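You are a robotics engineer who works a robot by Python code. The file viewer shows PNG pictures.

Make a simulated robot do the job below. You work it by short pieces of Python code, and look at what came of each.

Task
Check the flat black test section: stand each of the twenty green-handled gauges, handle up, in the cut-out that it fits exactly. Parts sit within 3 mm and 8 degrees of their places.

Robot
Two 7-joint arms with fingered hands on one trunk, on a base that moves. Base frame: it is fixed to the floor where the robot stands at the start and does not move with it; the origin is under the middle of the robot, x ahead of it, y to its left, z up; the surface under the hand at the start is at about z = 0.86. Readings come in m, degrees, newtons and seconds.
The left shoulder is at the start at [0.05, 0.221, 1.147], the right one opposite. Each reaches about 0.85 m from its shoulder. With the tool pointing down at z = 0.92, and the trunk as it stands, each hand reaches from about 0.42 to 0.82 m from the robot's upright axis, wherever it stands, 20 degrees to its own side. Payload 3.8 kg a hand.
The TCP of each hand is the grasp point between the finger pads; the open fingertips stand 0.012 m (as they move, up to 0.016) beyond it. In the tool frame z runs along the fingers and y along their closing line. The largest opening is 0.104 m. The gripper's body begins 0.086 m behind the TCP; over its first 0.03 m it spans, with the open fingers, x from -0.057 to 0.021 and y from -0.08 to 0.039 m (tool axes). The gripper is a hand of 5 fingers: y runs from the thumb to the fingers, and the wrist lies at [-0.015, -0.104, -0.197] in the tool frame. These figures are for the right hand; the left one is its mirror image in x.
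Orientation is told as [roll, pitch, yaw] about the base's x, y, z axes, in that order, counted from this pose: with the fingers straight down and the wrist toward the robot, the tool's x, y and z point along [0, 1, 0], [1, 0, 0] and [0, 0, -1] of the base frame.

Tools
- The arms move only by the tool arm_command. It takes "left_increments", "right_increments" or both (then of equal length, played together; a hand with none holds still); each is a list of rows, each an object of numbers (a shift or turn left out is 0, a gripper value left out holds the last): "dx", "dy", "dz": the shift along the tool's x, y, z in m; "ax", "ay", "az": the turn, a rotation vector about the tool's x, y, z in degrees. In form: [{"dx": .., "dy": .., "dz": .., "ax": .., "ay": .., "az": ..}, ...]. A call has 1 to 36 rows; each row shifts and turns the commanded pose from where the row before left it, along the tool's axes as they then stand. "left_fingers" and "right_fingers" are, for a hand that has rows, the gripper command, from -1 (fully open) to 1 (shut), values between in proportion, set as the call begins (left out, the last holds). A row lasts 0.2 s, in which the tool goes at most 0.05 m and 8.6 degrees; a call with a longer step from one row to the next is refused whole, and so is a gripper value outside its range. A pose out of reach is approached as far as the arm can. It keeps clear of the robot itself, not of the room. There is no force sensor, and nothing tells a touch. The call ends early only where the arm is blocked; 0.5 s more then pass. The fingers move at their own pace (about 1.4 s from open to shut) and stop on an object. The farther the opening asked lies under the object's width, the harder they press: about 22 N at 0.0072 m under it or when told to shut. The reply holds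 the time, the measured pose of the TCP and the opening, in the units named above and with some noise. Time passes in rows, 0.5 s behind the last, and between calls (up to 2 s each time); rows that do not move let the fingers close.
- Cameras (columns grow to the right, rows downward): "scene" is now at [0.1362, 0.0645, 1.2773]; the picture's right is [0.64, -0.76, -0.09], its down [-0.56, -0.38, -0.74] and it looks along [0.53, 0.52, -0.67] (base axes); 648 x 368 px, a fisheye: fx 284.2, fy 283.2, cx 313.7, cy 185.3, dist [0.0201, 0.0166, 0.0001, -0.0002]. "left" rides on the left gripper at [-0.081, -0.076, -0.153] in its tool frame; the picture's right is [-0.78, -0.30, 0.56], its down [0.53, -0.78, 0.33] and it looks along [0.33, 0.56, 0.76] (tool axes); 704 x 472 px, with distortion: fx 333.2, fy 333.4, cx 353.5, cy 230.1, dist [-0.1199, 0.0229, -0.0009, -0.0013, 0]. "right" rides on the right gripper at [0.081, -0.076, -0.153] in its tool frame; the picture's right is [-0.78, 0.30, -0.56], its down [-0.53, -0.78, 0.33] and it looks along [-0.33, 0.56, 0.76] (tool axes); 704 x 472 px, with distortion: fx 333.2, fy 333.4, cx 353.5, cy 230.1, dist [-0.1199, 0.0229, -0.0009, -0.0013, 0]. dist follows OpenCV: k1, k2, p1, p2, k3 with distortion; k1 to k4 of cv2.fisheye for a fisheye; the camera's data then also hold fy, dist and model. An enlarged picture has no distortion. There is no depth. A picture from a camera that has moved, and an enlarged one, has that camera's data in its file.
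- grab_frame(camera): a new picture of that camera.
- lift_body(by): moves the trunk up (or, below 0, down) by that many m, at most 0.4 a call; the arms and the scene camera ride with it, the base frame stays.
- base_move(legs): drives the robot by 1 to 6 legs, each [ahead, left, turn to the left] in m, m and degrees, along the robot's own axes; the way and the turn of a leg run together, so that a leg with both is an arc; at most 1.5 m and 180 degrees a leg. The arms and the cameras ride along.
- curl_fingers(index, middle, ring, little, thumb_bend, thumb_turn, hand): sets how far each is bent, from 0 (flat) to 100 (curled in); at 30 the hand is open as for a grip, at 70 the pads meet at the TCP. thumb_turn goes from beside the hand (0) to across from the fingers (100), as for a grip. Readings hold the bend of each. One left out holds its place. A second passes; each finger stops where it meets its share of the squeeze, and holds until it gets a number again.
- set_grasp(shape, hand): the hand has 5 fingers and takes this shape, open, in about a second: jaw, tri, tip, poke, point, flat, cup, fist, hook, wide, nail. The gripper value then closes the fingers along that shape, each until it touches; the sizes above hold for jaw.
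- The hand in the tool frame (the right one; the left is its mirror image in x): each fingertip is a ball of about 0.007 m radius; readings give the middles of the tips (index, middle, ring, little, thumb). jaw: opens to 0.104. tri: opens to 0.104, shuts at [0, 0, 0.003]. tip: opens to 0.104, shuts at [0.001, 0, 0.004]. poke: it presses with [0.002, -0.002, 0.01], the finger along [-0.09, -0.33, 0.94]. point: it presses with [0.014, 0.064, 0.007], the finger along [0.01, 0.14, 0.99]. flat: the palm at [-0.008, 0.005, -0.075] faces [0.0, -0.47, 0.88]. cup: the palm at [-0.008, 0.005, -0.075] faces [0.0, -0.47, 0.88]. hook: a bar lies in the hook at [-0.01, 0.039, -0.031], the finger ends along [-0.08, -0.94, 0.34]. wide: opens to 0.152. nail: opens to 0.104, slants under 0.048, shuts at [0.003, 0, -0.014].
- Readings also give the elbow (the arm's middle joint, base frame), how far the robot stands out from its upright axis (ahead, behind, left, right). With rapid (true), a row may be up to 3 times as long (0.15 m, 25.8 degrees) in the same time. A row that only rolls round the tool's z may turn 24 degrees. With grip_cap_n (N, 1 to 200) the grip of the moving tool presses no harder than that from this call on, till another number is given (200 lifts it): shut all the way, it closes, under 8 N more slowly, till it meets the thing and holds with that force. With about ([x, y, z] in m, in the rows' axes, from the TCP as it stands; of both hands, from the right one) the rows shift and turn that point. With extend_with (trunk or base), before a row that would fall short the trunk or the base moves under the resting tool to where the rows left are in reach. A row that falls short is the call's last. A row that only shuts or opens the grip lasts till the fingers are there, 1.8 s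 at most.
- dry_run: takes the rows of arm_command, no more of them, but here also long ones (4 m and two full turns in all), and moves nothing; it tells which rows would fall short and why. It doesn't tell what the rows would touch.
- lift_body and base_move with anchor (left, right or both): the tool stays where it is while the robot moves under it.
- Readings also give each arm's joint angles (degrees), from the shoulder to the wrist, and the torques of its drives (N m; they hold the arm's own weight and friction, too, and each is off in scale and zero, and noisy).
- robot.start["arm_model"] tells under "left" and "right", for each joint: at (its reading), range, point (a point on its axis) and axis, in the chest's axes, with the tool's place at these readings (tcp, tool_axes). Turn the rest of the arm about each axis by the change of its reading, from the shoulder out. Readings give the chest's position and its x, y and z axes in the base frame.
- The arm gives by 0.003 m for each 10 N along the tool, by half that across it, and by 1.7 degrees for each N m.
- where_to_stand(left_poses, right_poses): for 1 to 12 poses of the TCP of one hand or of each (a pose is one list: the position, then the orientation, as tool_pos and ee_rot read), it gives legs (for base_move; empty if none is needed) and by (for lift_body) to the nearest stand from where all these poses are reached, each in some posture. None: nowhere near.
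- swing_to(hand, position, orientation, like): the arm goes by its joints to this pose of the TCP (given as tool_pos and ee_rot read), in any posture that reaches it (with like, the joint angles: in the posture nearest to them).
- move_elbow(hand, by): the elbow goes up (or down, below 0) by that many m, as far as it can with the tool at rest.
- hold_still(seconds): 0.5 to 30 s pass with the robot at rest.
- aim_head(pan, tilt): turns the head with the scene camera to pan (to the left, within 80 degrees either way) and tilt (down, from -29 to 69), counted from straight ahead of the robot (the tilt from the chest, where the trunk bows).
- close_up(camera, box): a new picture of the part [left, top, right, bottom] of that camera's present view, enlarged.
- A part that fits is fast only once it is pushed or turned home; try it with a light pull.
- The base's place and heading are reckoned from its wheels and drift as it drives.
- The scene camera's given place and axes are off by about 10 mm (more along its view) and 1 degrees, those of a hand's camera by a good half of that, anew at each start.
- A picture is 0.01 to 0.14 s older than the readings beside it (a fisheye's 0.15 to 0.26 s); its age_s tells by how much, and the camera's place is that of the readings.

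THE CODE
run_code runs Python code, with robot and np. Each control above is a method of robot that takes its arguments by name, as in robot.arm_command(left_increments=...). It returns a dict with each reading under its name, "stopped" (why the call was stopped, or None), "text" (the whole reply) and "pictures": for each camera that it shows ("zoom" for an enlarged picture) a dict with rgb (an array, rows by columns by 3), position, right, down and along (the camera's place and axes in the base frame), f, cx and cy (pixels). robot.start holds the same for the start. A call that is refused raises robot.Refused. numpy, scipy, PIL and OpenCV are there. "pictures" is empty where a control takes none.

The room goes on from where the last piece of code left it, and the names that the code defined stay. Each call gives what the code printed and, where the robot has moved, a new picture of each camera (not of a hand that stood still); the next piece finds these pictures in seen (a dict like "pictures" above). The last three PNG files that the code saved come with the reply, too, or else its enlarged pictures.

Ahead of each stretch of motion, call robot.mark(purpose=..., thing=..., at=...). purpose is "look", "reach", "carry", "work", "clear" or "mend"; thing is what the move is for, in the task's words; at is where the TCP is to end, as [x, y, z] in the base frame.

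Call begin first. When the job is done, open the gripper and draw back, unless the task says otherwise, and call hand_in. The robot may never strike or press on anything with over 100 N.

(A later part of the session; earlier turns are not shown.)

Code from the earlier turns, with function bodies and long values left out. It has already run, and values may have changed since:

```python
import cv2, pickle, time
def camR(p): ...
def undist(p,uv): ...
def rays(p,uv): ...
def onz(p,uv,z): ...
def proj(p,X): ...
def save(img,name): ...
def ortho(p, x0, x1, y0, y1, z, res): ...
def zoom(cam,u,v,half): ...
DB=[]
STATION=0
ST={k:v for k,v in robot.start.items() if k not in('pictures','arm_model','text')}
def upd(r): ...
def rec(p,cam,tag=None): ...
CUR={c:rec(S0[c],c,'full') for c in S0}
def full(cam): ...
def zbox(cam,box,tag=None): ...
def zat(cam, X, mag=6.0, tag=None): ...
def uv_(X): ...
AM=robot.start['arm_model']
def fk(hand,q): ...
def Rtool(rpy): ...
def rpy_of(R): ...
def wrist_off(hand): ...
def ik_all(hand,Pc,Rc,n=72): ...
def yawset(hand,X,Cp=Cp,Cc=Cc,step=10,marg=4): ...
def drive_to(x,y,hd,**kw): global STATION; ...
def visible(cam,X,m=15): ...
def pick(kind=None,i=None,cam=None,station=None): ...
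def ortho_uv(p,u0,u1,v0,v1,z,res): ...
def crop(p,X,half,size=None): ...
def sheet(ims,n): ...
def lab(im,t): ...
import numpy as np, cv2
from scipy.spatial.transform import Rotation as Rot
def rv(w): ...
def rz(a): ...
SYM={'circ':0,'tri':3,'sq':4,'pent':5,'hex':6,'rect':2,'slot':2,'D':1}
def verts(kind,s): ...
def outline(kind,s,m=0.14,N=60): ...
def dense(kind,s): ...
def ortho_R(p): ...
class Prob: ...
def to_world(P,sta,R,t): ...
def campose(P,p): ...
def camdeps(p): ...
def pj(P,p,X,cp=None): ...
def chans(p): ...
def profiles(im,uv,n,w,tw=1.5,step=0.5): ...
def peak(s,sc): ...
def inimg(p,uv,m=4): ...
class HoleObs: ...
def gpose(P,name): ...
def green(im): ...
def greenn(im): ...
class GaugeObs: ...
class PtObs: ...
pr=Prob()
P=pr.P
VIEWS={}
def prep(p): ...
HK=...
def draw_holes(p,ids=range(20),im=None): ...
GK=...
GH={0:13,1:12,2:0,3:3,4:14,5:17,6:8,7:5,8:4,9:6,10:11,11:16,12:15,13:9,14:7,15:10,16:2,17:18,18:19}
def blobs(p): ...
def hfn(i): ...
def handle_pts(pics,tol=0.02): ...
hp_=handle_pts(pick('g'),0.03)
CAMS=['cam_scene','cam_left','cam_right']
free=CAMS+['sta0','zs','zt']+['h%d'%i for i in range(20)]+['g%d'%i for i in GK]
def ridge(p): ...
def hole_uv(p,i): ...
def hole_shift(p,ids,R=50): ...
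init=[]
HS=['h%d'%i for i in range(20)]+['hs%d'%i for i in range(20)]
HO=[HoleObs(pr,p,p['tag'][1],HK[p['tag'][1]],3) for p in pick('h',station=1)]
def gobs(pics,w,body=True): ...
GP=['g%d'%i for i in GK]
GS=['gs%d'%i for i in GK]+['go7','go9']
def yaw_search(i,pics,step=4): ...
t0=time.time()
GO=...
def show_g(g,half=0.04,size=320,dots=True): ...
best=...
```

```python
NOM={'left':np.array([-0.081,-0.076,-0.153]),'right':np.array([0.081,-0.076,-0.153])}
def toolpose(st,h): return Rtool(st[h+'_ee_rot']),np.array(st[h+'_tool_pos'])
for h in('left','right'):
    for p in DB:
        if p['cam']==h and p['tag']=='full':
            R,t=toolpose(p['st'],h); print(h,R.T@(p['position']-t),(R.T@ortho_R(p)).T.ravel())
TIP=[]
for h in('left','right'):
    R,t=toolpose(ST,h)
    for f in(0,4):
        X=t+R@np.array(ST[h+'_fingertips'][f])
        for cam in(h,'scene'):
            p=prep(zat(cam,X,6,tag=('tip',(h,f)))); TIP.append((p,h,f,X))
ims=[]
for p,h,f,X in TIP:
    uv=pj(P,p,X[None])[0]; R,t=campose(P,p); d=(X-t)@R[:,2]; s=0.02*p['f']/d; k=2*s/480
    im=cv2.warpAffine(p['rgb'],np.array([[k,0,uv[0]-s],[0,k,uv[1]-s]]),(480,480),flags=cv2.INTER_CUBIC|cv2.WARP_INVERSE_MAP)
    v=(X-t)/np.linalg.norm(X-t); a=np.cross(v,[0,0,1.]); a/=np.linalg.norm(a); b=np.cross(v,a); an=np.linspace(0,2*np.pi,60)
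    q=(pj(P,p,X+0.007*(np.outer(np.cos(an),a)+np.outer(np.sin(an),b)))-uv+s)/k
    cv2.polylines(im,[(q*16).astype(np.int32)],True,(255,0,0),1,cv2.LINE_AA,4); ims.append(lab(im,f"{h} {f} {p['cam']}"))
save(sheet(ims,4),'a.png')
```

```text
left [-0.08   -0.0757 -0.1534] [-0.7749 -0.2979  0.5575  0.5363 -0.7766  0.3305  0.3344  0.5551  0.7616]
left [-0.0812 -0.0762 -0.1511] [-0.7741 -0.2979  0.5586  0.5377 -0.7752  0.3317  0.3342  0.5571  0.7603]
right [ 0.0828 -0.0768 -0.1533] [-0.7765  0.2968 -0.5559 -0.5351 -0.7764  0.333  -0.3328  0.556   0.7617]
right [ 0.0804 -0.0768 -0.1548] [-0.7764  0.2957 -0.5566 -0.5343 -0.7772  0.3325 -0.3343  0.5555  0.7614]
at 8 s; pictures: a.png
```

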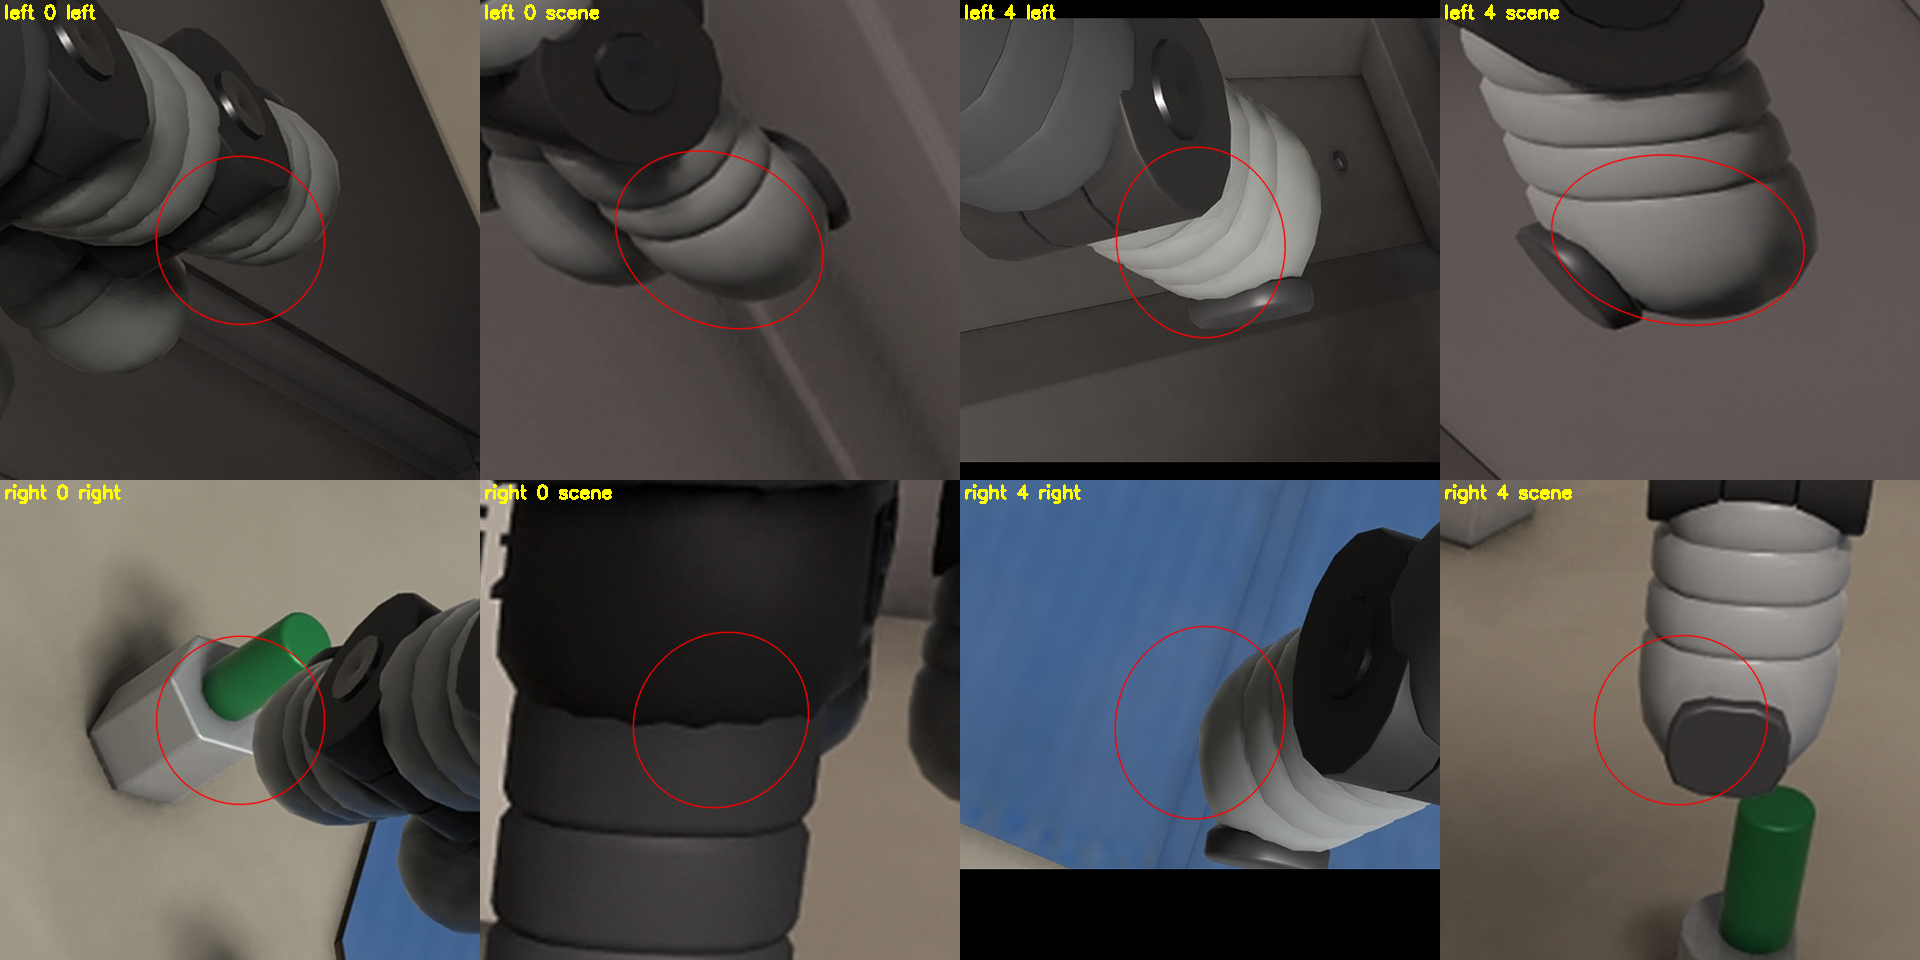

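```python
MOUNT={}
def upd_mount():
    for h in('left','right'):
        seen_=set(); T=[];Rs=[]
        for p in DB:
            if p['cam']==h and p['st']['t'] not in seen_:
                seen_.add(p['st']['t']); R,t=toolpose(p['st'],h); T.append(R.T@(p['position']-t)); Rs.append(R.T@ortho_R(p))
        MOUNT[h]=(Rot.from_matrix(Rs).mean().as_matrix(),NOM[h].copy()); print(h,len(T),np.mean(T,0),np.std(T,0))
upd_mount()
# use mirror symmetry for the nominal mount turn
Mx=np.diag([-1,1,1.]); Rl=MOUNT['left'][0]; Rr=Mx@MOUNT['right'][0]@Mx
Rm=Rot.from_matrix([Rl,Rr]).mean().as_matrix(); print(Rm.T); MOUNT['left']=(Rm,NOM['left']); MOUNT['right']=(Mx@Rm@Mx,NOM['right'])
def tool_from_cam(p):
    Rm,tm=MOUNT[p['cam']]; R=ortho_R(p)@Rm.T; return R,np.array(p['position'])-R@tm
man={0:(258,182),1:(244,213),2:(265,190),3:(235,221),4:(337,261),6:(335,262),7:(299,215)}
TO=[]
for j,(p,h,f,X) in enumerate(TIP):
    if j not in man: continue
    uv=pj(P,p,X[None])[0]; R,t=campose(P,p); d=(X-t)@R[:,2]; s=0.02*p['f']/d; k=2*s/480
    Rt,tt=tool_from_cam(CUR[h]); Xt=tt+Rt@np.array(ST[h+'_fingertips'][f])
    TO.append(PtObs(p,(lambda P,Xt=Xt:Xt),[],uv-s+k*np.array(man[j]),0.001*p['f']/d))
ALLF=lambda: CAMS+['sta0','zs','zt','gd']+HS+GP+GS+list(VIEWS.values())
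pr.solve(HO+GO+TO,ALLF(),it=2,c=10); pr.solve(HO+GO+TO,ALLF(),it=3,c=2)
for k in CAMS+['sta0','zs','zt','gd']: print(k,P[k],pr.sd[k])
print([ (g.res(P)/g.sig).round(1) for g in TO])
print(np.array([P[v] for v in VIEWS.values()])*1000)
Cc=np.array(ST['chest axes']).T; Cp=np.array(ST['chest position'])
def best_q(hand,X,R,Cp,Cc,n=48):
    q,E=ik_all(hand,Cc.T@(np.array(X)-Cp),Cc.T@R,n)
    if not len(q): return None,-1
    rg=np.array(AM[hand]['range']); Eb=E@Cc.T+Cp; s=1 if hand=='left' else -1
    mg=np.minimum(q-rg[:,0],rg[:,1]-q); mg[:,3]=np.minimum(mg[:,3],(q[:,3]-20)); mg=mg.min(1)
    g=(Eb[:,2]>0.97)&((E[:,1]*s>0.17)|(E[:,0]>0.22))&(q[:,5]*s<0)&(q[:,2]*s>-20)
    if not g.any(): return None,-1
    i=np.where(g)[0][mg[g].argmax()]; return q[i],mg[i]
def yawline(hand,X,Cp,Cc,hd):
    out=''
    for y in range(-150,151,10):
        m=best_q(hand,X,Rtool([0,0,hd+y]),Cp,Cc)[1]; out+='.' if m<0 else str(min(9,int(m/3)))
    return out
ZG=P['zt'][0]+0.045
print(' '*9+''.join('|' if y%90==0 else ' ' for y in range(-150,151,10)))
for hand in('left','right'):
  for i in GK:
    if i in(15,16,17,18,12): continue
    print(hand[0],'%2d %4s'%(i,GK[i]),yawline(hand,np.r_[P['g%d'%i][:2],ZG],Cp,Cc,16.6),'h%2d'%GH[i],yawline(hand,np.r_[P['h%d'%GH[i]][:2],ZG+0.03],Cp,Cc,16.6))
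```

```text
left 2 [-0.0806 -0.076  -0.1522] [0.0006 0.0003 0.0012]
right 2 [ 0.0816 -0.0768 -0.154 ] [0.0012 0.     0.0007]
[[-0.7755 -0.2971  0.5571]
 [ 0.5359 -0.7763  0.3319]
 [ 0.3339  0.5559  0.7612]]
cam_scene [-0.0031 -0.0004 -0.0054 -0.0111 -0.0043  0.0102  0.    ] [0.0003 0.0008 0.0007 0.0002 0.0004 0.0004 0.    ]
cam_left [-0.0091  0.0004 -0.0116  0.0014  0.0006  0.0013  0.    ] [0.0007 0.0006 0.0009 0.0005 0.0004 0.0006 0.    ]
cam_right [ 0.007   0.     -0.0052 -0.0045 -0.0021  0.0098  0.    ] [0.0007 0.0006 0.0009 0.0005 0.0005 0.0006 0.    ]
sta0 [-0.0006 -0.0007 -0.0028] [0.0005 0.0007 0.0004]
zs [0.8865] [0.001]
zt [0.8583] [0.0011]
gd [0.0283 0.0536 0.0058 0.    ] [0.0001 0.0001 0.     0.    ]
[array([0. , 0.9]), array([ 1.2, -0.5]), array([-0.6,  2. ]), array([ 1.1, -1. ]), array([-1.8, -0.1]), array([-2.9,  2.5]), array([-1.5, -2. ])]
[[-0.3529 -0.7327  0.3982  0.1705 -0.0466 -0.1183]
 [-0.6198  0.4449  0.4324  0.0086  0.1867 -0.2301]
 [-0.0501  0.4038 -0.4109 -0.0606  0.5085  0.7538]
 [-0.27    0.6389  1.3669  0.1562  0.0372  0.0465]
 [ 0.3999 -1.1781 -0.5302  0.3574 -0.0119  0.0482]
 [ 0.218   1.2713 -1.2436 -0.691   0.0186  0.0256]
 [ 0.0096 -0.4018  0.3595  0.0628 -0.5076 -0.753 ]
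 [ 0.6507 -0.4449 -0.4555 -0.0159 -0.19    0.2362]]
               |        |        |      
l  0 rect ...........17999999999984...... h13 77789779987643210....001345310.
l  1 circ .....25677999999998654322322230 h12 12234567543211111210...........
l  2  hex .013455589999999998765433211001 h 0 5655667899999876555556787665321
l  3  hex ............48999999961........ h 3 3344567999865433333445433210..1
l  4 circ ..........4899999999876........ h14 888999997653210.......0123310.1
l  5 circ .....26578999444433210.221110.. h17 57678754320..........0120..1222
l  6 slot ..232235623333332100....0....0. h 8 77788999998654321111123456421.0
l  7    D ...012344555555433210.......... h 5 11234567886543333432210........
l  8 pent ............................... h 4 223455679875443333344321100....
l  9    D .....257899.........21100...... h 6 .0123345566544443210...........
l 10 circ ............................... h11 234567875432100000122100.......
l 11   sq ............................... h16 878898654310..........0220..134
l 13  hex ..........454432210............ h 9 7676889987643210000012345420.02
l 14 rect .......445432210............... h 7 6677999999987643322223456764210
r  0 rect ............................... h13 ...............................
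r  1 circ ............................... h12 100..00112345679999999447999999
r  2  hex ............................... h 0 ...............................
r  3  hex ............................... h 3 ...............0234556135420...
r  4 circ ............................... h14 .....................000.......
r  5 circ ............................... h17 ............0123467889945788754
r  6 slot .............02356672354....... h 8 ......................0........
r  7    D ...........12456789992489763... h 5 ..........023457899998359998653
r  8 pent ............................... h 4 ............012456788835776530.
r  9    D ...........0356789933673....... h 6 .......012345789999997259999986
r 10 circ ............................... h11 .........0123456899999547999875
r 11   sq ............................... h16 ...............0134566733554320
r 13  hex ............368997134.......... h 9 .................0122330221....
r 14 rect ........46899999996169994...... h 7 ...............................
at 8 s; pictures: none, as the robot has not moved
```

```python
src2=r'''
def W2O(R,t,s=None):
    s=STATION if s is None else s; d=P['sta%d'%s]; c=P['stc%d'%s]; Rs=rz(d[2]); return Rs.T@R, Rs.T@(t-c-[d[0],d[1],0])+c
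def refresh(cam): return prep(full(cam))
def tool(h):
    p=CUR[h]
    if p['st']['t']!=ST['t']: p=refresh(h)
    prep(p); R,t=tool_from_cam(p); return to_world(P,p['station'],R,t)
def Ry(yaw,pitch=0,roll=0): return Rtool([roll,pitch,yaw])
def yaw_of(R): return rpy_of(R)[2]
def ease(x): x=np.clip(x,0,1); return 0.5-0.5*np.cos(np.pi*x)
def rows_of(poses):
    rows=[]
    for (Ra,ta),(Rb,tb) in zip(poses[:-1],poses[1:]):
        d=Ra.T@(tb-ta); w=np.degrees(Rot.from_matrix(Ra.T@Rb).as_rotvec())
        rows.append({k:round(float(v),6) for k,v in zip(('dx','dy','dz','ax','ay','az'),np.r_[d,w])})
    return rows
def arc(R0_,t0,R1,t1,zc=None,zup=None,dyaw=None,via=None,vmax=0.042,vz=0.028,zdn=None):
    """rise to zc, cross, sink; the three overlap. zup: height from which crossing may begin; zdn: height down to which it may last"""
    zc=max(t0[2],t1[2]) if zc is None else zc
    if dyaw is None: w=Rot.from_matrix(R1@R0_.T).as_rotvec(); Rf=lambda s: rv(w*s)@R0_; ang=np.degrees(np.linalg.norm(w))
    else:
        w=Rot.from_matrix(R1@(rz(np.radians(dyaw))@R0_).T).as_rotvec(); Rf=lambda s: rv(w*s)@rz(np.radians(dyaw*s))@R0_; ang=abs(dyaw)+np.degrees(np.linalg.norm(w))
    a,b=t0[:2],t1[:2]; m=(a+b)/2 if via is None else 2*np.array(via[:2])-(a+b)/2
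    xy=lambda s:(1-s)**2*a+2*s*(1-s)*m+s*s*b
    L=2*max(np.linalg.norm(m-a),np.linalg.norm(b-m))
    up,dn=zc-t0[2],zc-t1[2]
    n1=0 if abs(up)<1e-4 else max(2.5,1.57*abs(up)/vz); n3=0 if abs(dn)<1e-4 else max(3,1.57*abs(dn)/vz); n2=max(2.5,1.57*L/vmax,1.57*ang/8.0)
    inv=lambda f: np.arccos(1-2*np.clip(f,0,1))/np.pi
    s2=0 if zup is None or up<=1e-4 else n1*inv((zup-t0[2])/up)
    e2=s2+n2
    if zdn is None or dn<=1e-4: s3=max(0,e2-n3)
    else: s3=max(0,e2-n3*inv((zc-zdn)/dn))
    if up<0 and n1<n2: n1=n2
    if up>1e-4: s3=max(s3,n1)
    T=max(e2,s3+n3,n1); N=int(np.ceil(T)); out=[]
    for k in range(N+1):
        t=k*T/N; s=ease((t-s2)/n2); z=t0[2]+(up*ease(t/n1) if n1 else 0)-(dn*ease((t-s3)/n3) if n3 else 0)
        out.append((Rf(s),np.r_[xy(s),z]))
    out[-1]=(R1,np.array(t1,float)); return out
def line(R0_,t0,R1,t1,n):
    w=Rot.from_matrix(R1@R0_.T).as_rotvec(); return [(rv(w*ease(k/n))@R0_,t0+(t1-t0)*ease(k/n)) for k in range(n+1)]
def fv(w): return float(np.clip(1-2*w/0.104,-1,1))
def dry(h,poses):
    r=robot.dry_run(**{h+'_increments':rows_of(poses)}); return r
def play(h,poses,fing=None,quiet=False,**kw):
    rows=rows_of(poses); assert len(rows)<=36,len(rows)
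    a={h+'_increments':rows}
    if fing is not None: a[h+'_fingers']=fing
    r=upd(robot.arm_command(**a,**kw)); take(r)
    if not quiet: report(h,poses[-1],r,len(rows))
    return r
def take(r):
    for c,p in r['pictures'].items():
        if c in('scene','left','right'): CUR[c]=prep(rec(p,c,'full'))
def report(h,goal,r,n=0):
    R,t=tool(h); print(f"{h} {n} rows t={ST['t']} stopped={r['stopped']} err mm",((t-goal[1])*1000).round(2),'deg',np.degrees(Rot.from_matrix(R@goal[0].T).as_rotvec()).round(2),'w',ST[h+'_width'],'q',ST[h+'_joint angles'])
def mark(purpose,thing,t): robot.mark(purpose=purpose,thing=thing,at=[round(float(x),4) for x in W2O(np.eye(3),np.array(t))[1]])
def zw(cam,X,mag=6,tag=None):
    """zoom on a world point"""
    p=CUR[cam]
    if p['st']['t']!=ST['t']: p=refresh(cam)
    prep(p); R,t=campose(P,p); Xn=p['position']+p['_R']@(R.T@(np.array(X)-t))
    if not visible(cam,Xn,6): return None
    return prep(zat(cam,Xn,mag,tag))
'''
open('mot.py','w').write(src2); exec(src2)
NAME={0:'small rectangular gauge',1:'largest round gauge',2:'small hexagonal gauge',3:'large hexagonal gauge',4:'second largest round gauge',5:'second smallest round gauge',6:'large oblong gauge',7:'large D gauge',8:'large pentagonal gauge',9:'small D gauge',10:'smallest round gauge',11:'small square gauge',12:'small pentagonal gauge',13:'medium hexagonal gauge',14:'large rectangular gauge',15:'small oblong gauge',16:'large triangular gauge',17:'medium square gauge',18:'large square gauge',19:'small triangular gauge'}
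GX={'right':np.array([-0.002,0,0]),'left':np.array([0.002,0,0])}
h='right'; i=9; R1=Ry(16.6+15); ZG=P['zt'][0]+0.045
tg=np.r_[P['g%d'%i][:2],ZG]-R1@GX[h]
R_,t_=tool(h); path=arc(R_,t_,R1,tg+[0,0,0.035],zdn=0.97)
print(dry(h,path)['text'])
mark('reach',NAME[i],tg)
r=upd(robot.set_grasp(shape='tri',hand=h)); print(r['right_fingertips'],r['right_bend'])
r=play(h,path,fv(0.04)); print(r['text'])
```

```text
every row is in reach
right fingertips at the last pose, as now bent (base frame): [[0.41, 0.594, 0.936], [0.42, 0.58, 0.935], [0.429, 0.565, 0.939], [0.435, 0.552, 0.958], [0.314, 0.527, 0.937]]
[[0.0087, 0.058, 0.0031], [-0.0091, 0.0592, 0.0043], [-0.0247, -0.0071, -0.0499], [-0.0371, -0.0086, -0.0558], [0.0004, -0.0587, 0.0025]] [31.0, 30.0, 92.0, 92.0, 30.0, 97.0]
right 9 rows t=11.0 stopped=None err mm [-0.47  1.43  0.71] deg [-0.1  -0.04 -0.06] w 0.0401 q [93.9, 4.8, -85.0, 65.1, -123.5, 67.1, -129.7]
t: 11.0
left_tool_pos: [-0.0375, 0.7703, 1.1414]
left_ee_rot: [-0.1, 0.0, 16.8]
left_width: 0.1036
left_shape: jaw
left_bend: [30.0, 30.0, 30.0, 30.0, 30.0, 97.0]
left_fingertips: [[-0.0068, 0.0579, 0.0032], [0.0102, 0.0595, 0.0041], [0.0289, 0.0597, 0.0001], [0.0424, 0.0566, -0.018], [0.0003, -0.059, 0.0019]]
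left_joint angles: [-7.8, 68.3, 72.2, 128.8, 90.5, -111.4, 19.3]
left_joint torques: [6.25, 8.43, 4.31, -1.45, -0.23, 0.6, -0.06]
left_elbow: [-0.3195, 0.7805, 1.0666]
right_tool_pos: [0.3647, 0.5579, 0.9384]
right_ee_rot: [-0.1, 0.0, 31.6]
right_width: 0.0401
right_shape: tri
right_bend: [54.0, 55.0, 95.0, 96.0, 54.0, 100.0]
right_fingertips: [[0.0091, 0.0263, 0.0047], [-0.0085, 0.027, 0.0039], [-0.0261, -0.0072, -0.0559], [-0.0365, -0.008, -0.062], [0.0003, -0.028, 0.0034]]
right_joint angles: [93.9, 4.8, -85.0, 65.1, -123.5, 67.1, -129.7]
right_joint torques: [16.77, 0.1, 6.78, 0.96, -0.61, -0.58, -0.04]
right_elbow: [0.18, 0.1788, 1.1263]
right joints allow a turn about the tool's z of: [50.0, -30.0]
trunk travel left (down, up): [-0.225, 0.231]
robot x, y, heading: [-0.211, 0.2826, 16.6]
stands out: [0.696, 0.348, 0.567, 0.349]
chest position: [-0.2004, 0.2893, 1.1504]
chest axes: [[0.9478, 0.285, -0.1429], [-0.288, 0.9576, -0.0002], [0.1368, 0.0413, 0.9897]]
head pan, tilt: [22.1, 36.0]
at 11 s; pictures: scene, right
```

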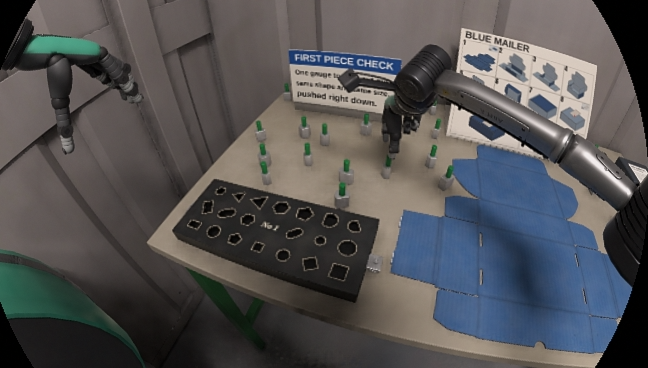

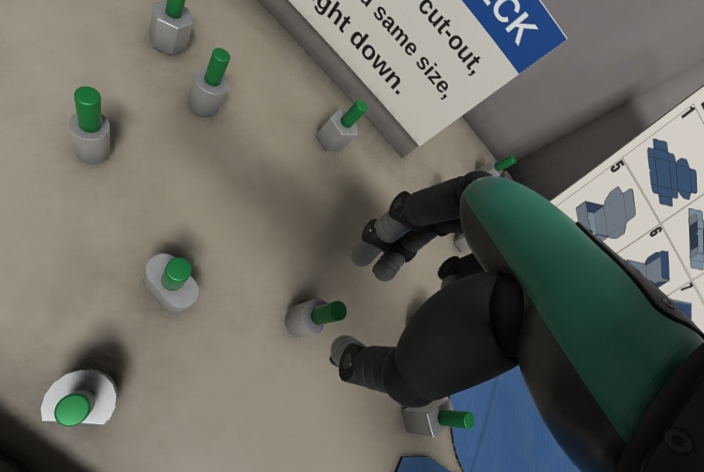

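```python
GX={'right':np.zeros(3),'left':np.zeros(3)}
def gpos(i,z=0.028): return np.r_[P['g%d'%i][:2],P['zt'][0]+P['g%d'%i][2]+z]
new=[zw('right',gpos(i),5,('g',i)) for i in(9,7,6,5,4,8,14)]+[zw('scene',gpos(i),6,('g',i)) for i in(9,3,14)]+[zw('scene',np.r_[P['h%d'%i][:2],P['zs'][0]],6,('h',i)) for i in(8,18)]
new=[p for p in new if p is not None]
def holes_in(p,w,ids=range(20),wt=0.15):
    out=[]
    for i in ids:
        uv=hole_uv(p,i)
        if len(uv) and inimg(p,uv,10).sum()>10:
            g=HoleObs(pr,p,i,HK[i],w,wt)
            if g.n: out.append(g)
    return out
vs=list({p['view'] for p in new})
for v in vs: pr.prior[v]=(np.zeros(6),np.array([.002]*3+[.002]*3))
ng=[p for p in new if p['tag'][0]=='g']; nh=[p for p in new if p['tag'][0]=='h']
pr.solve(handle_pts(ng,0.012),vs,it=3,c=3); print([P[v]*1000 for v in vs])
for w in(8,4,3):
    N=gobs(ng,w)+sum([holes_in(p,w) for p in nh],[]); pr.solve(N,vs,it=2); print(w,pr.rms,[P[v]*1000 for v in vs])
upd_mount_=MOUNT.copy(); 
for p in DB:
    if p['cam'] in('left','right') and p['tag']=='full':
        R,t=toolpose(p['st'],p['cam']); print(p['cam'],p['st']['t'],R.T@(p['position']-t))
print(np.array(ST['chest axes']).T.T@(CUR['scene']['position']-ST['chest position']))
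for p in DB:
    if p['cam']=='scene' and p['tag']=='full' and p['station']==1: print(p['st']['t'],p['position'],p['along'],p['right'],p['st']['chest position'])
save(np.hstack([cv2.resize(new[0]['rgb'],None,fx=648/474,fy=648/474),new[7]['rgb']]),'a.png')
```

```text
[array([-0.3398,  4.4323,  1.3863,  0.5765,  0.7745, -0.7503]), array([ 1.2587,  1.0189, -0.3264,  1.8191, -2.2926, -1.0112])]
8 1.2873913127715058 [array([-1.1433, -0.3318,  0.7241,  1.1281,  1.2287,  0.037 ]), array([ 1.849 ,  1.673 , -1.3837,  1.2227,  0.4227,  0.082 ])]
4 0.8128746875198325 [array([-1.8263, -1.7638,  0.6131,  1.284 ,  1.2319,  0.2805]), array([ 1.2643,  0.908 , -0.4638,  1.6251,  0.391 ,  0.4026])]
3 0.6829032151012753 [array([-1.9058, -2.0166,  0.5974,  1.2293,  1.3114,  0.425 ]), array([ 0.4622,  0.4496, -0.0446,  1.8745,  0.0523,  0.5464])]
right 0.0 [ 0.0828 -0.0768 -0.1533]
left 0.0 [-0.08   -0.0757 -0.1534]
left 7.9 [-0.0812 -0.0762 -0.1511]
right 7.9 [ 0.0804 -0.0768 -0.1548]
right 11.0 [ 0.0827 -0.0761 -0.1536]
[0.1215 0.0376 0.1415]
7.9 [-0.0766  0.3647  1.2749] [ 0.543   0.4818 -0.6877] [ 0.6235 -0.7799 -0.0541] [-0.201, 0.2884, 1.1524]
11.0 [-0.0767  0.3658  1.2731] [ 0.5425  0.4808 -0.6889] [ 0.6233 -0.7801 -0.0536] [-0.2004, 0.2893, 1.1504]
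at 11 s; pictures: a.png
```

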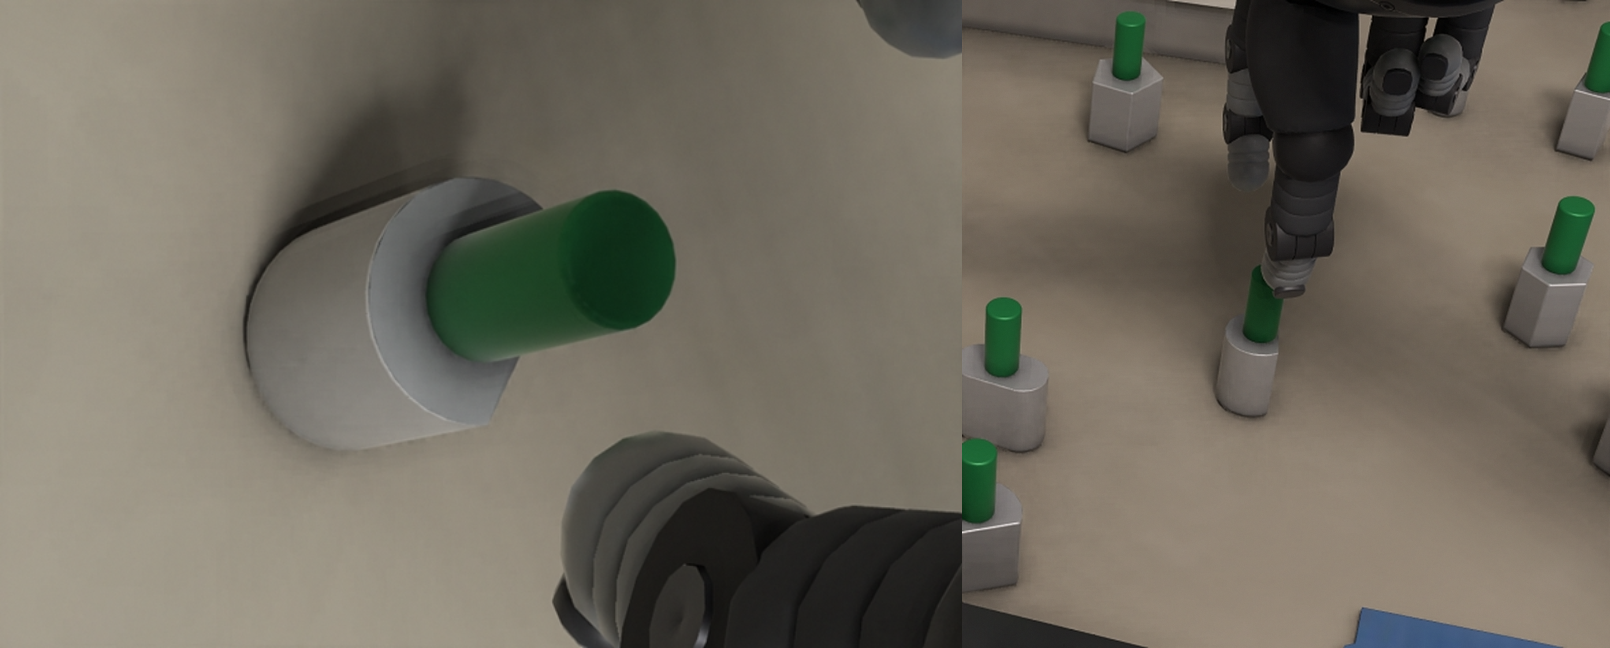

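```python
VS=np.array([.0012]*3+[.0007]*3)
for v in VIEWS.values(): pr.prior[v]=(np.zeros(6),VS.copy())
def prep(p):
    if 'view' in p: return p
    p['_R']=ortho_R(p); p['position']=np.array(p['position'],float)
    key=(p['cam'],p['station'],p['st']['t'])
    if key not in VIEWS:
        VIEWS[key]='v%d'%len(VIEWS); pr.add(VIEWS[key],np.zeros(6),VS.copy())
    p['view']=VIEWS[key]; s=p['station']
    if 'sta%d'%s not in P:
        x,y,_=p['st']['robot x, y, heading']; c=np.array([x,y,0.]); Rw,cw=to_world(P,s-1,np.eye(3),c)
        pr.add('sta%d'%s,[cw[0]-x,cw[1]-y,P['sta%d'%(s-1)][2]],[.012,.012,.015]); pr.add('stc%d'%s,c)
    return p
OBS=HO+GO+TO+N
pr.solve(OBS,ALLF(),it=3)
for w in(3,):
    HO=[HoleObs(pr,g.p,g.i,g.kind,3) for g in OBS if isinstance(g,HoleObs)]; GO=gobs([g.p for g in OBS if isinstance(g,GaugeObs)],3)
    pr.solve(HO+GO+TO,ALLF(),it=3); print(pr.rms)
for k in CAMS+['sta0','zs','zt','gd']: print(k,P[k],pr.sd[k])
print([ (g.res(P)/g.sig).round(1) for g in TO])
print(np.array([P[v] for v in VIEWS.values()])*1000)
def tool_of(p):
    Rc,tc=campose(P,p); Rm,tm=MOUNT[p['cam']]; m=P['cam_'+p['cam']]; R=Rc@(Rm@rv(m[:3])).T
    return R,tc-R@(tm+Rm@m[3:6])
def tool(h):
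    p=CUR[h]
    if p['st']['t']!=ST['t']: p=refresh(h)
    return tool_of(prep(p))
R_,t_=tool('right'); ZG=P['zt'][0]+0.045
tg=np.r_[P['g9'][:2],ZG]; print('hover offset',(t_-tg)*1000,rpy_of(R_),'pitch',np.linalg.norm(P['h0'][:2]-P['h6'][:2])/6)
path=line(R_,t_,R1,tg,4); r=play('right',path)
z1=zw('right',gpos(9),5,('g',9)); z2=zw('scene',gpos(9),6,('g',9))
r=upd(robot.arm_command(right_increments=[{'dx':0}],right_fingers=1,grip_cap_n=12)); take(r); print(r['t'],r['right_width'],r['right_fingertips'],r['right_bend'])
z3=zw('right',gpos(9),5,('held',9)); z4=zw('scene',gpos(9),6,('held',9))
save(np.vstack([np.hstack([a['rgb'],cv2.resize(b['rgb'][162:486,162:486],(474,474))]) for a,b in((z1,z2),(z3,z4))]),'a.png')
```

```text
0.5580535703023619
cam_scene [-0.0031 -0.0002 -0.0049 -0.0114 -0.0042  0.0106  0.    ] [0.0006 0.0012 0.0012 0.0005 0.0006 0.0006 0.    ]
cam_left [-0.0089  0.0004 -0.0109  0.0017  0.0009  0.0013  0.    ] [0.0012 0.001  0.0014 0.0007 0.0007 0.0008 0.    ]
cam_right [ 0.006  -0.0006 -0.0045 -0.0049 -0.0012  0.009   0.    ] [0.0011 0.0009 0.0013 0.0006 0.0006 0.0008 0.    ]
sta0 [-0.0019  0.0009 -0.0029] [0.0008 0.0009 0.0008]
zs [0.8874] [0.001]
zt [0.8593] [0.0011]
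gd [0.0282 0.0535 0.0058 0.    ] [0.0001 0.0001 0.     0.    ]
[array([0.2, 0.5]), array([ 2.1, -0.6]), array([-0.4,  1.5]), array([ 1.9, -1. ]), array([-0.9, -0.5]), array([-1.8,  1.6]), array([-0.2, -2.1])]
[[-0.3663 -0.7476  0.3461  0.0517 -0.0196 -0.2406]
 [-0.453   0.9185  0.3103  0.0668 -0.0977 -0.2198]
 [ 0.0723  0.3724 -0.6214  0.3526  0.413   0.768 ]
 [-0.2513  0.6797  1.3502  0.4546 -0.1095  0.1003]
 [ 0.2977 -1.5735 -0.6036  0.2139  0.2637 -0.2334]
 [ 0.2373  1.3831 -1.2688 -1.7677 -0.0069 -0.0842]
 [-0.2314 -0.3655  0.4275 -0.32   -0.3948 -0.7583]
 [ 1.2597  0.0249 -0.6584 -0.5586 -0.74    0.2629]
 [-0.6994 -0.9535  0.2674  0.3963  0.8147  0.0257]
 [ 0.0628  0.2572  0.1444  0.9606 -0.1597  0.4842]]
hover offset [ 0.1901  1.7826 34.4997] [-0.072   0.0734 31.5272] pitch 0.04607951364711341
right 4 rows t=12.3 stopped=None err mm [ 0.68  1.1  -0.23] deg [-0.07  0.02  0.01] w 0.0401 q [91.1, 5.0, -87.1, 65.0, -125.6, 64.1, -128.2]
14.4 0.0011 [[0.0084, 0.0039, 0.0051], [-0.0092, 0.0044, 0.0023], [-0.0255, -0.0071, -0.0603], [-0.0368, -0.0075, -0.0656], [-0.0018, -0.0131, 0.0028]] [68.0, 71.0, 98.0, 99.0, 66.0, 100.0]
at 14 s; pictures: scene, right, a.png
```

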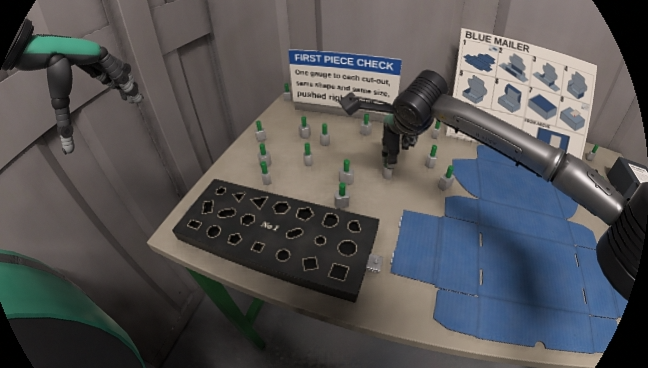

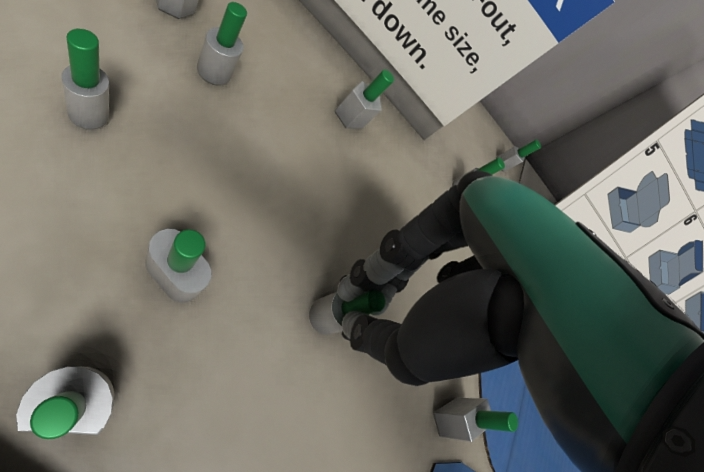

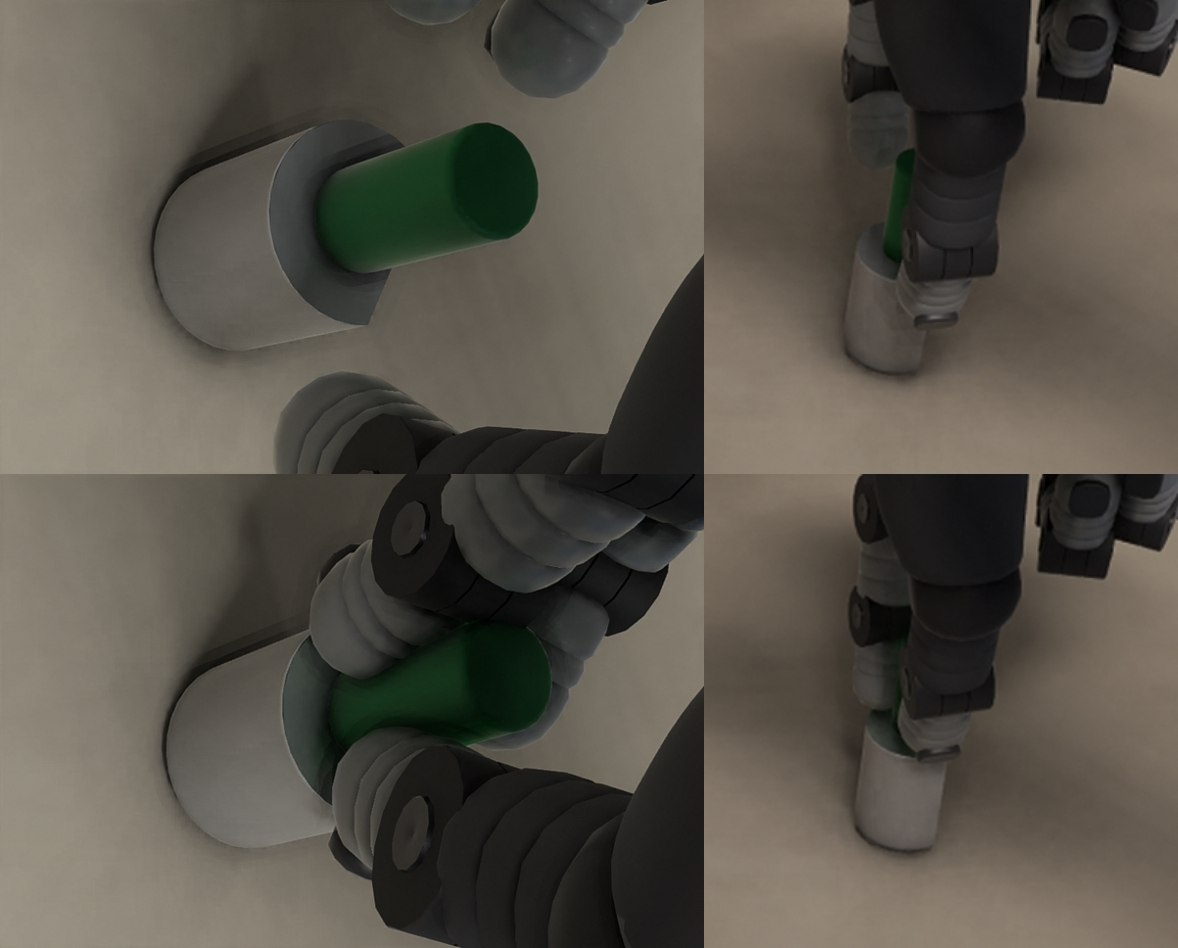

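```python
def hand_balls(h,tips):
    """spheres (tool frame) covering the hand in the three-finger shape"""
    s=1 if h=='right' else -1; T=np.array(tips); ch=[]
    for f in(0,1):
        t=T[f]; ch.append([(t,.0075),(t+[0,.004,-.012],.009),(t*[1,.6,1]+[0,.018,-.032],.0105),(np.array([t[0]*1.2,.036,-.072]),.013)])
    t=T[4]; ch.append([(t,.0085),(t+[0,-.009,-.016],.0105),(t*[1,.5,1]+[0,-.028,-.046],.013),(np.array([0,-.036,-.068]),.018),(np.array([-.005*s,-.035,-.095]),.022)])
    for f in(2,3):
        t=T[f]; ch.append([(t,.008),(t+[0,.012,.016],.009),(t+[0,.034,.012],.010),(np.array([t[0],.032,-.085]),.012)])
    ch.append([(np.array([-.015*s,.005,-.10]),.035),(np.array([-.015*s,-.04,-.125]),.036),(np.array([-.015*s,-.104,-.197]),.045)])
    B=[]
    for c in ch:
        for (a,ra),(b,rb) in zip(c[:-1],c[1:]):
            n=max(2,int(np.linalg.norm(b-a)/0.004))
            for k in range(n+1): B.append(np.r_[a+(b-a)*k/n,ra+(rb-ra)*k/n])
    return np.array(B)
def hand_mask(p,h,Rt,tt,grow=0.001,behind=None):
    B=hand_balls(h,p['st'][h+'_fingertips']); X=B[:,:3]@Rt.T+tt; R,t=campose(P,p); m=np.zeros(p['rgb'].shape[:2],np.uint8); an=np.linspace(0,2*np.pi,20,endpoint=False)
    for x,r in zip(X,B[:,3]+grow):
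        v=x-t; d=np.linalg.norm(v); v/=d
        if (x-t)@R[:,2]<r*1.6: continue
        a=np.cross(v,[0.1,0.2,1.]); a/=np.linalg.norm(a); b=np.cross(v,a)
        q=pj(P,p,x+r*(np.outer(np.cos(an),a)+np.outer(np.sin(an),b)))
        if np.abs(q).max()<2e4: cv2.fillConvexPoly(m,q.round().astype(np.int32),1)
    return m
ctx=[zw('right',gpos(i),4,('g',i)) for i in(7,6,5,4,8,14)]+[zw('scene',gpos(i),6,('g',i)) for i in(3,14)]+[zw('scene',np.r_[P['h%d'%i][:2],P['zs'][0]],6,('h',i)) for i in(8,18)]
ctx=[p for p in ctx if p is not None]
def register(ctx,extra=[]):
    vs=list({p['view'] for p in ctx})+extra
    ng=[p for p in ctx if p['tag'][0]=='g']; nh=[p for p in ctx if p['tag'][0]=='h']
    init=handle_pts(ng,0.015)
    for p in nh:
        i=p['tag'][1]; ids=[k for k in range(20) if np.linalg.norm(P['h%d'%k][:2]-P['h%d'%i][:2])<0.07]; d,sc=hole_shift(p,ids,60)
        if d is not None and sc>8:
            X=np.r_[P['h%d'%i][:2],P['zs'][0]]; init.append(PtObs(p,(lambda P,X=X:X),[],pj(P,p,X[None])[0]+d,1.5))
    pr.solve(init,vs,it=3,c=4)
    for w in(10,5,3):
        N=gobs(ng,w)+sum([holes_in(p,w) for p in nh],[]); pr.solve(N,vs,it=2,c=2 if w<8 else 4)
    return N
N=register(ctx); print(pr.rms,[(v,P[v]*1000,pr.sd[v]*1000) for v in {p['view'] for p in ctx}])
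Rt,tt=tool('right'); print((tt-tg)*1000,rpy_of(Rt))
g=P['g9'].copy(); g[:2]+=(Rt@[-0.0008,-0.002,0])[:2]; pr.add('held',g,[.003,.003,.001,.15,.05,.05])
masks=[hand_mask(p,'right',Rt,tt) for p in(z3,z4)]
for w in(20,10,5,3):
    HG=[GaugeObs(pr,p,9,'D','held',w,mask=m) for p,m in zip((z3,z4),masks)]; pr.solve(HG,['held'],it=3); print(w,pr.rms,[g.n for g in HG],(P['held']-P['g9'])[:3]*1000,np.degrees((P['held']-P['g9'])[3:]),np.degrees(pr.sd['held'][3:]))
def show_m(g,m,half=0.035,size=600):
    p=g.p; o=p['rgb']; im=(255*(o/255.)**0.7).astype(np.uint8); c,_=cv2.findContours(m,cv2.RETR_LIST,cv2.CHAIN_APPROX_NONE); cv2.drawContours(im,c,-1,(255,255,0),1); p['rgb']=im
    try: return show_g(g,half,size)
    finally: p['rgb']=o
save(np.hstack([show_m(g,m) for g,m in zip(HG,masks)]),'a.png')
```

```text
0.6495666671318732 [('v12', array([-0.5794,  0.2647,  0.5842, -0.3303,  0.979 , -0.0782]), array([0.2617, 0.3139, 0.1614, 0.0655, 0.0583, 0.0228])), ('v13', array([ 0.0713,  0.3167,  0.0954,  0.8271, -0.2457,  0.2668]), array([0.212 , 0.1541, 0.0932, 0.0814, 0.1064, 0.0451]))]
[-0.0352  0.1051 -0.8054] [-0.0523  0.0688 31.5508]
20 1.0913810416473952 [54, 63] [ 0.0477 -2.8763  0.1767] [ 3.7542 -0.9105  0.451 ] [4.9751 0.8732 0.7374]
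10 0.7482552664649975 [49, 60] [ 0.1453 -2.9573  0.173 ] [ 3.744  -1.0338  0.3665] [2.692  0.5385 0.4512]
5 0.6833370849524839 [48, 60] [ 0.1456 -2.9587  0.217 ] [ 3.9619 -1.0207  0.3177] [1.4274 0.2843 0.237 ]
3 0.5004750715829249 [48, 60] [ 0.149  -2.9567  0.2217] [ 3.9416 -0.991   0.2942] [1.4146 0.2824 0.2351]
at 14 s; pictures: a.png
```

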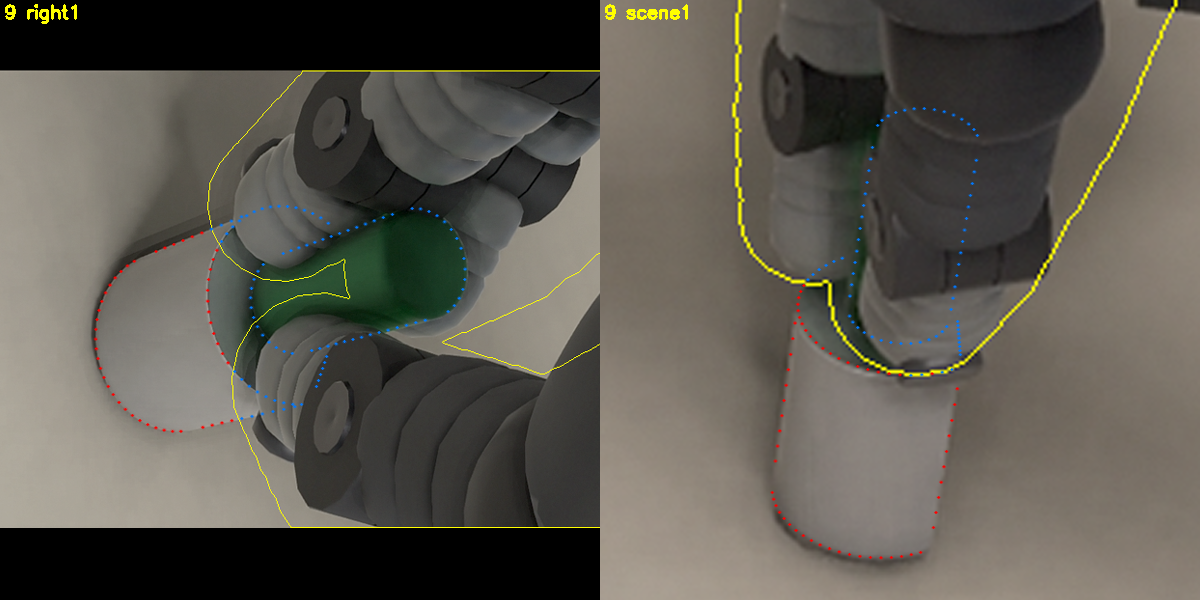

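```python
class HeldObs(GaugeObs):
    def __init__(g,pr,p,i,kind,pose,w,balls): g.balls=balls; GaugeObs.__init__(g,pr,p,i,kind,pose,w)
    def setup(g,P):
        r=GaugeObs.setup(g,P)
        if r is None: return None
        uv,nn,typ,vis=r; R,t=gpose(P,g.pose); X=np.vstack(g.local(P)[0])@R.T+t; C=campose(P,g.p)[1]
        d=C-X; d/=np.linalg.norm(d,axis=1,keepdims=True); B=g.balls; v=B[None,:,:3]-X[:,None]; a=(v*d[:,None]).sum(2)
        dist=np.sqrt(np.maximum((v*v).sum(2)-np.maximum(a,0)**2,0)); hid=((dist<B[None,:,3])&(a>-0.002)).any(1)
        # parts sunk below the plate are not seen
        if getattr(g,'zmin',None) is not None: hid|=X[:,2]<g.zmin
        return uv,nn,typ,vis&~hid
def world_balls(h,Rt,tt,tips,grow=0.001,others=()):
    B=hand_balls(h,tips); W=[np.c_[B[:,:3]@Rt.T+tt,B[:,3]+grow]]
    for j in others:
        g=P['g%d'%j]; z0=P['zt'][0]+g[2]
        W.append(np.array([[g[0],g[1],z0+z,0.0072] for z in np.arange(0.03,0.052,0.003)]))
    return np.vstack(W)
Bw=world_balls('right',Rt,tt,ST['right_fingertips'])
for w in(5,3):
    HG=[HeldObs(pr,p,9,'D','held',w,Bw) for p in(z3,z4)]; pr.solve(HG,['held'],it=3); print(w,pr.rms,[g.n for g in HG],(P['held']-P['g9'])[:3]*1000,np.degrees((P['held']-P['g9'])[3:]),np.degrees(pr.sd['held'][3:]))
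def inhand(Rt,tt):
    Rg,tg_=gpose(P,'held'); return Rt.T@Rg,Rt.T@(tg_-tt)
IH=inhand(Rt,tt); print('in hand',IH[1]*1000,'handle at tips',(IH[1]+IH[0]@[0,0,0.041])*1000)
def hole_goal(hi,IH,hgt,ang,dxy=(0,0)):
    Rg=rz(ang); tg_=np.r_[P['h%d'%hi][:2]+dxy,P['zs'][0]+hgt]; R=Rg@IH[0].T; return R,tg_-R@IH[1]
hi=GH[9]; ang=P['h%d'%hi][2]
R1,t1=hole_goal(hi,IH,0.004,ang); print(rpy_of(R1))
path=arc(Rt,tt,R1,t1,zc=tt[2]+0.05,zup=tt[2]+0.02,zdn=tt[2]+0.042)
print(np.array([np.r_[uv_(t)[0],yaw_of(R)] for R,t in path])); d=dry('right',path); print(d['text'])
if d['text'].startswith('every'):
    mark('carry',NAME[9],t1-[0,0,0.029]); r=play('right',path); print(r['right_fingertips'])
```

```text
5 0.7054155072742331 [57, 61] [ 0.0681 -2.9167  0.3637] [ 4.1293 -0.838   0.2883] [1.4293 0.0967 0.1584]
3 0.5243798499357942 [57, 60] [ 0.0585 -2.9127  0.387 ] [ 4.1497 -0.8257  0.2864] [1.4253 0.0956 0.1543]
in hand [-2.5808 -1.4467 43.8117] handle at tips [-2.222  -1.0121  2.8156]
[ 0.5014 -0.6073 49.4235]
[[ 0.5101  0.426   0.9035 31.5508]
 [ 0.5101  0.426   0.9166 31.5508]
 [ 0.5055  0.4267  0.9421 32.013 ]
 [ 0.4849  0.4295  0.9535 34.0712]
 [ 0.4518  0.434   0.9535 37.3895]
 [ 0.4127  0.4393  0.9535 41.316 ]
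 [ 0.3751  0.4444  0.9535 45.0797]
 [ 0.3465  0.4483  0.9535 47.9414]
 [ 0.3326  0.4502  0.9482 49.3393]
 [ 0.3318  0.4503  0.9395 49.4235]
 [ 0.3318  0.4503  0.9353 49.4235]]
every row is in reach
right fingertips at the last pose, as now bent (base frame): [[0.182, 0.536, 0.93], [0.196, 0.524, 0.933], [0.201, 0.504, 0.995], [0.209, 0.497, 1.001], [0.179, 0.516, 0.932]]
right 10 rows t=16.9 stopped=None err mm [ 0.02 -0.96 -0.85] deg [-0.1  -0.06  0.13] w 0.0 q [91.2, 17.9, -86.4, 107.3, -127.6, 72.7, -119.8]
[[0.0117, 0.002, 0.0044], [-0.0107, 0.0022, 0.0035], [-0.0254, -0.0045, -0.0662], [-0.036, -0.0049, -0.0715], [-0.002, -0.0109, 0.002]]
at 17 s; pictures: scene, right
```

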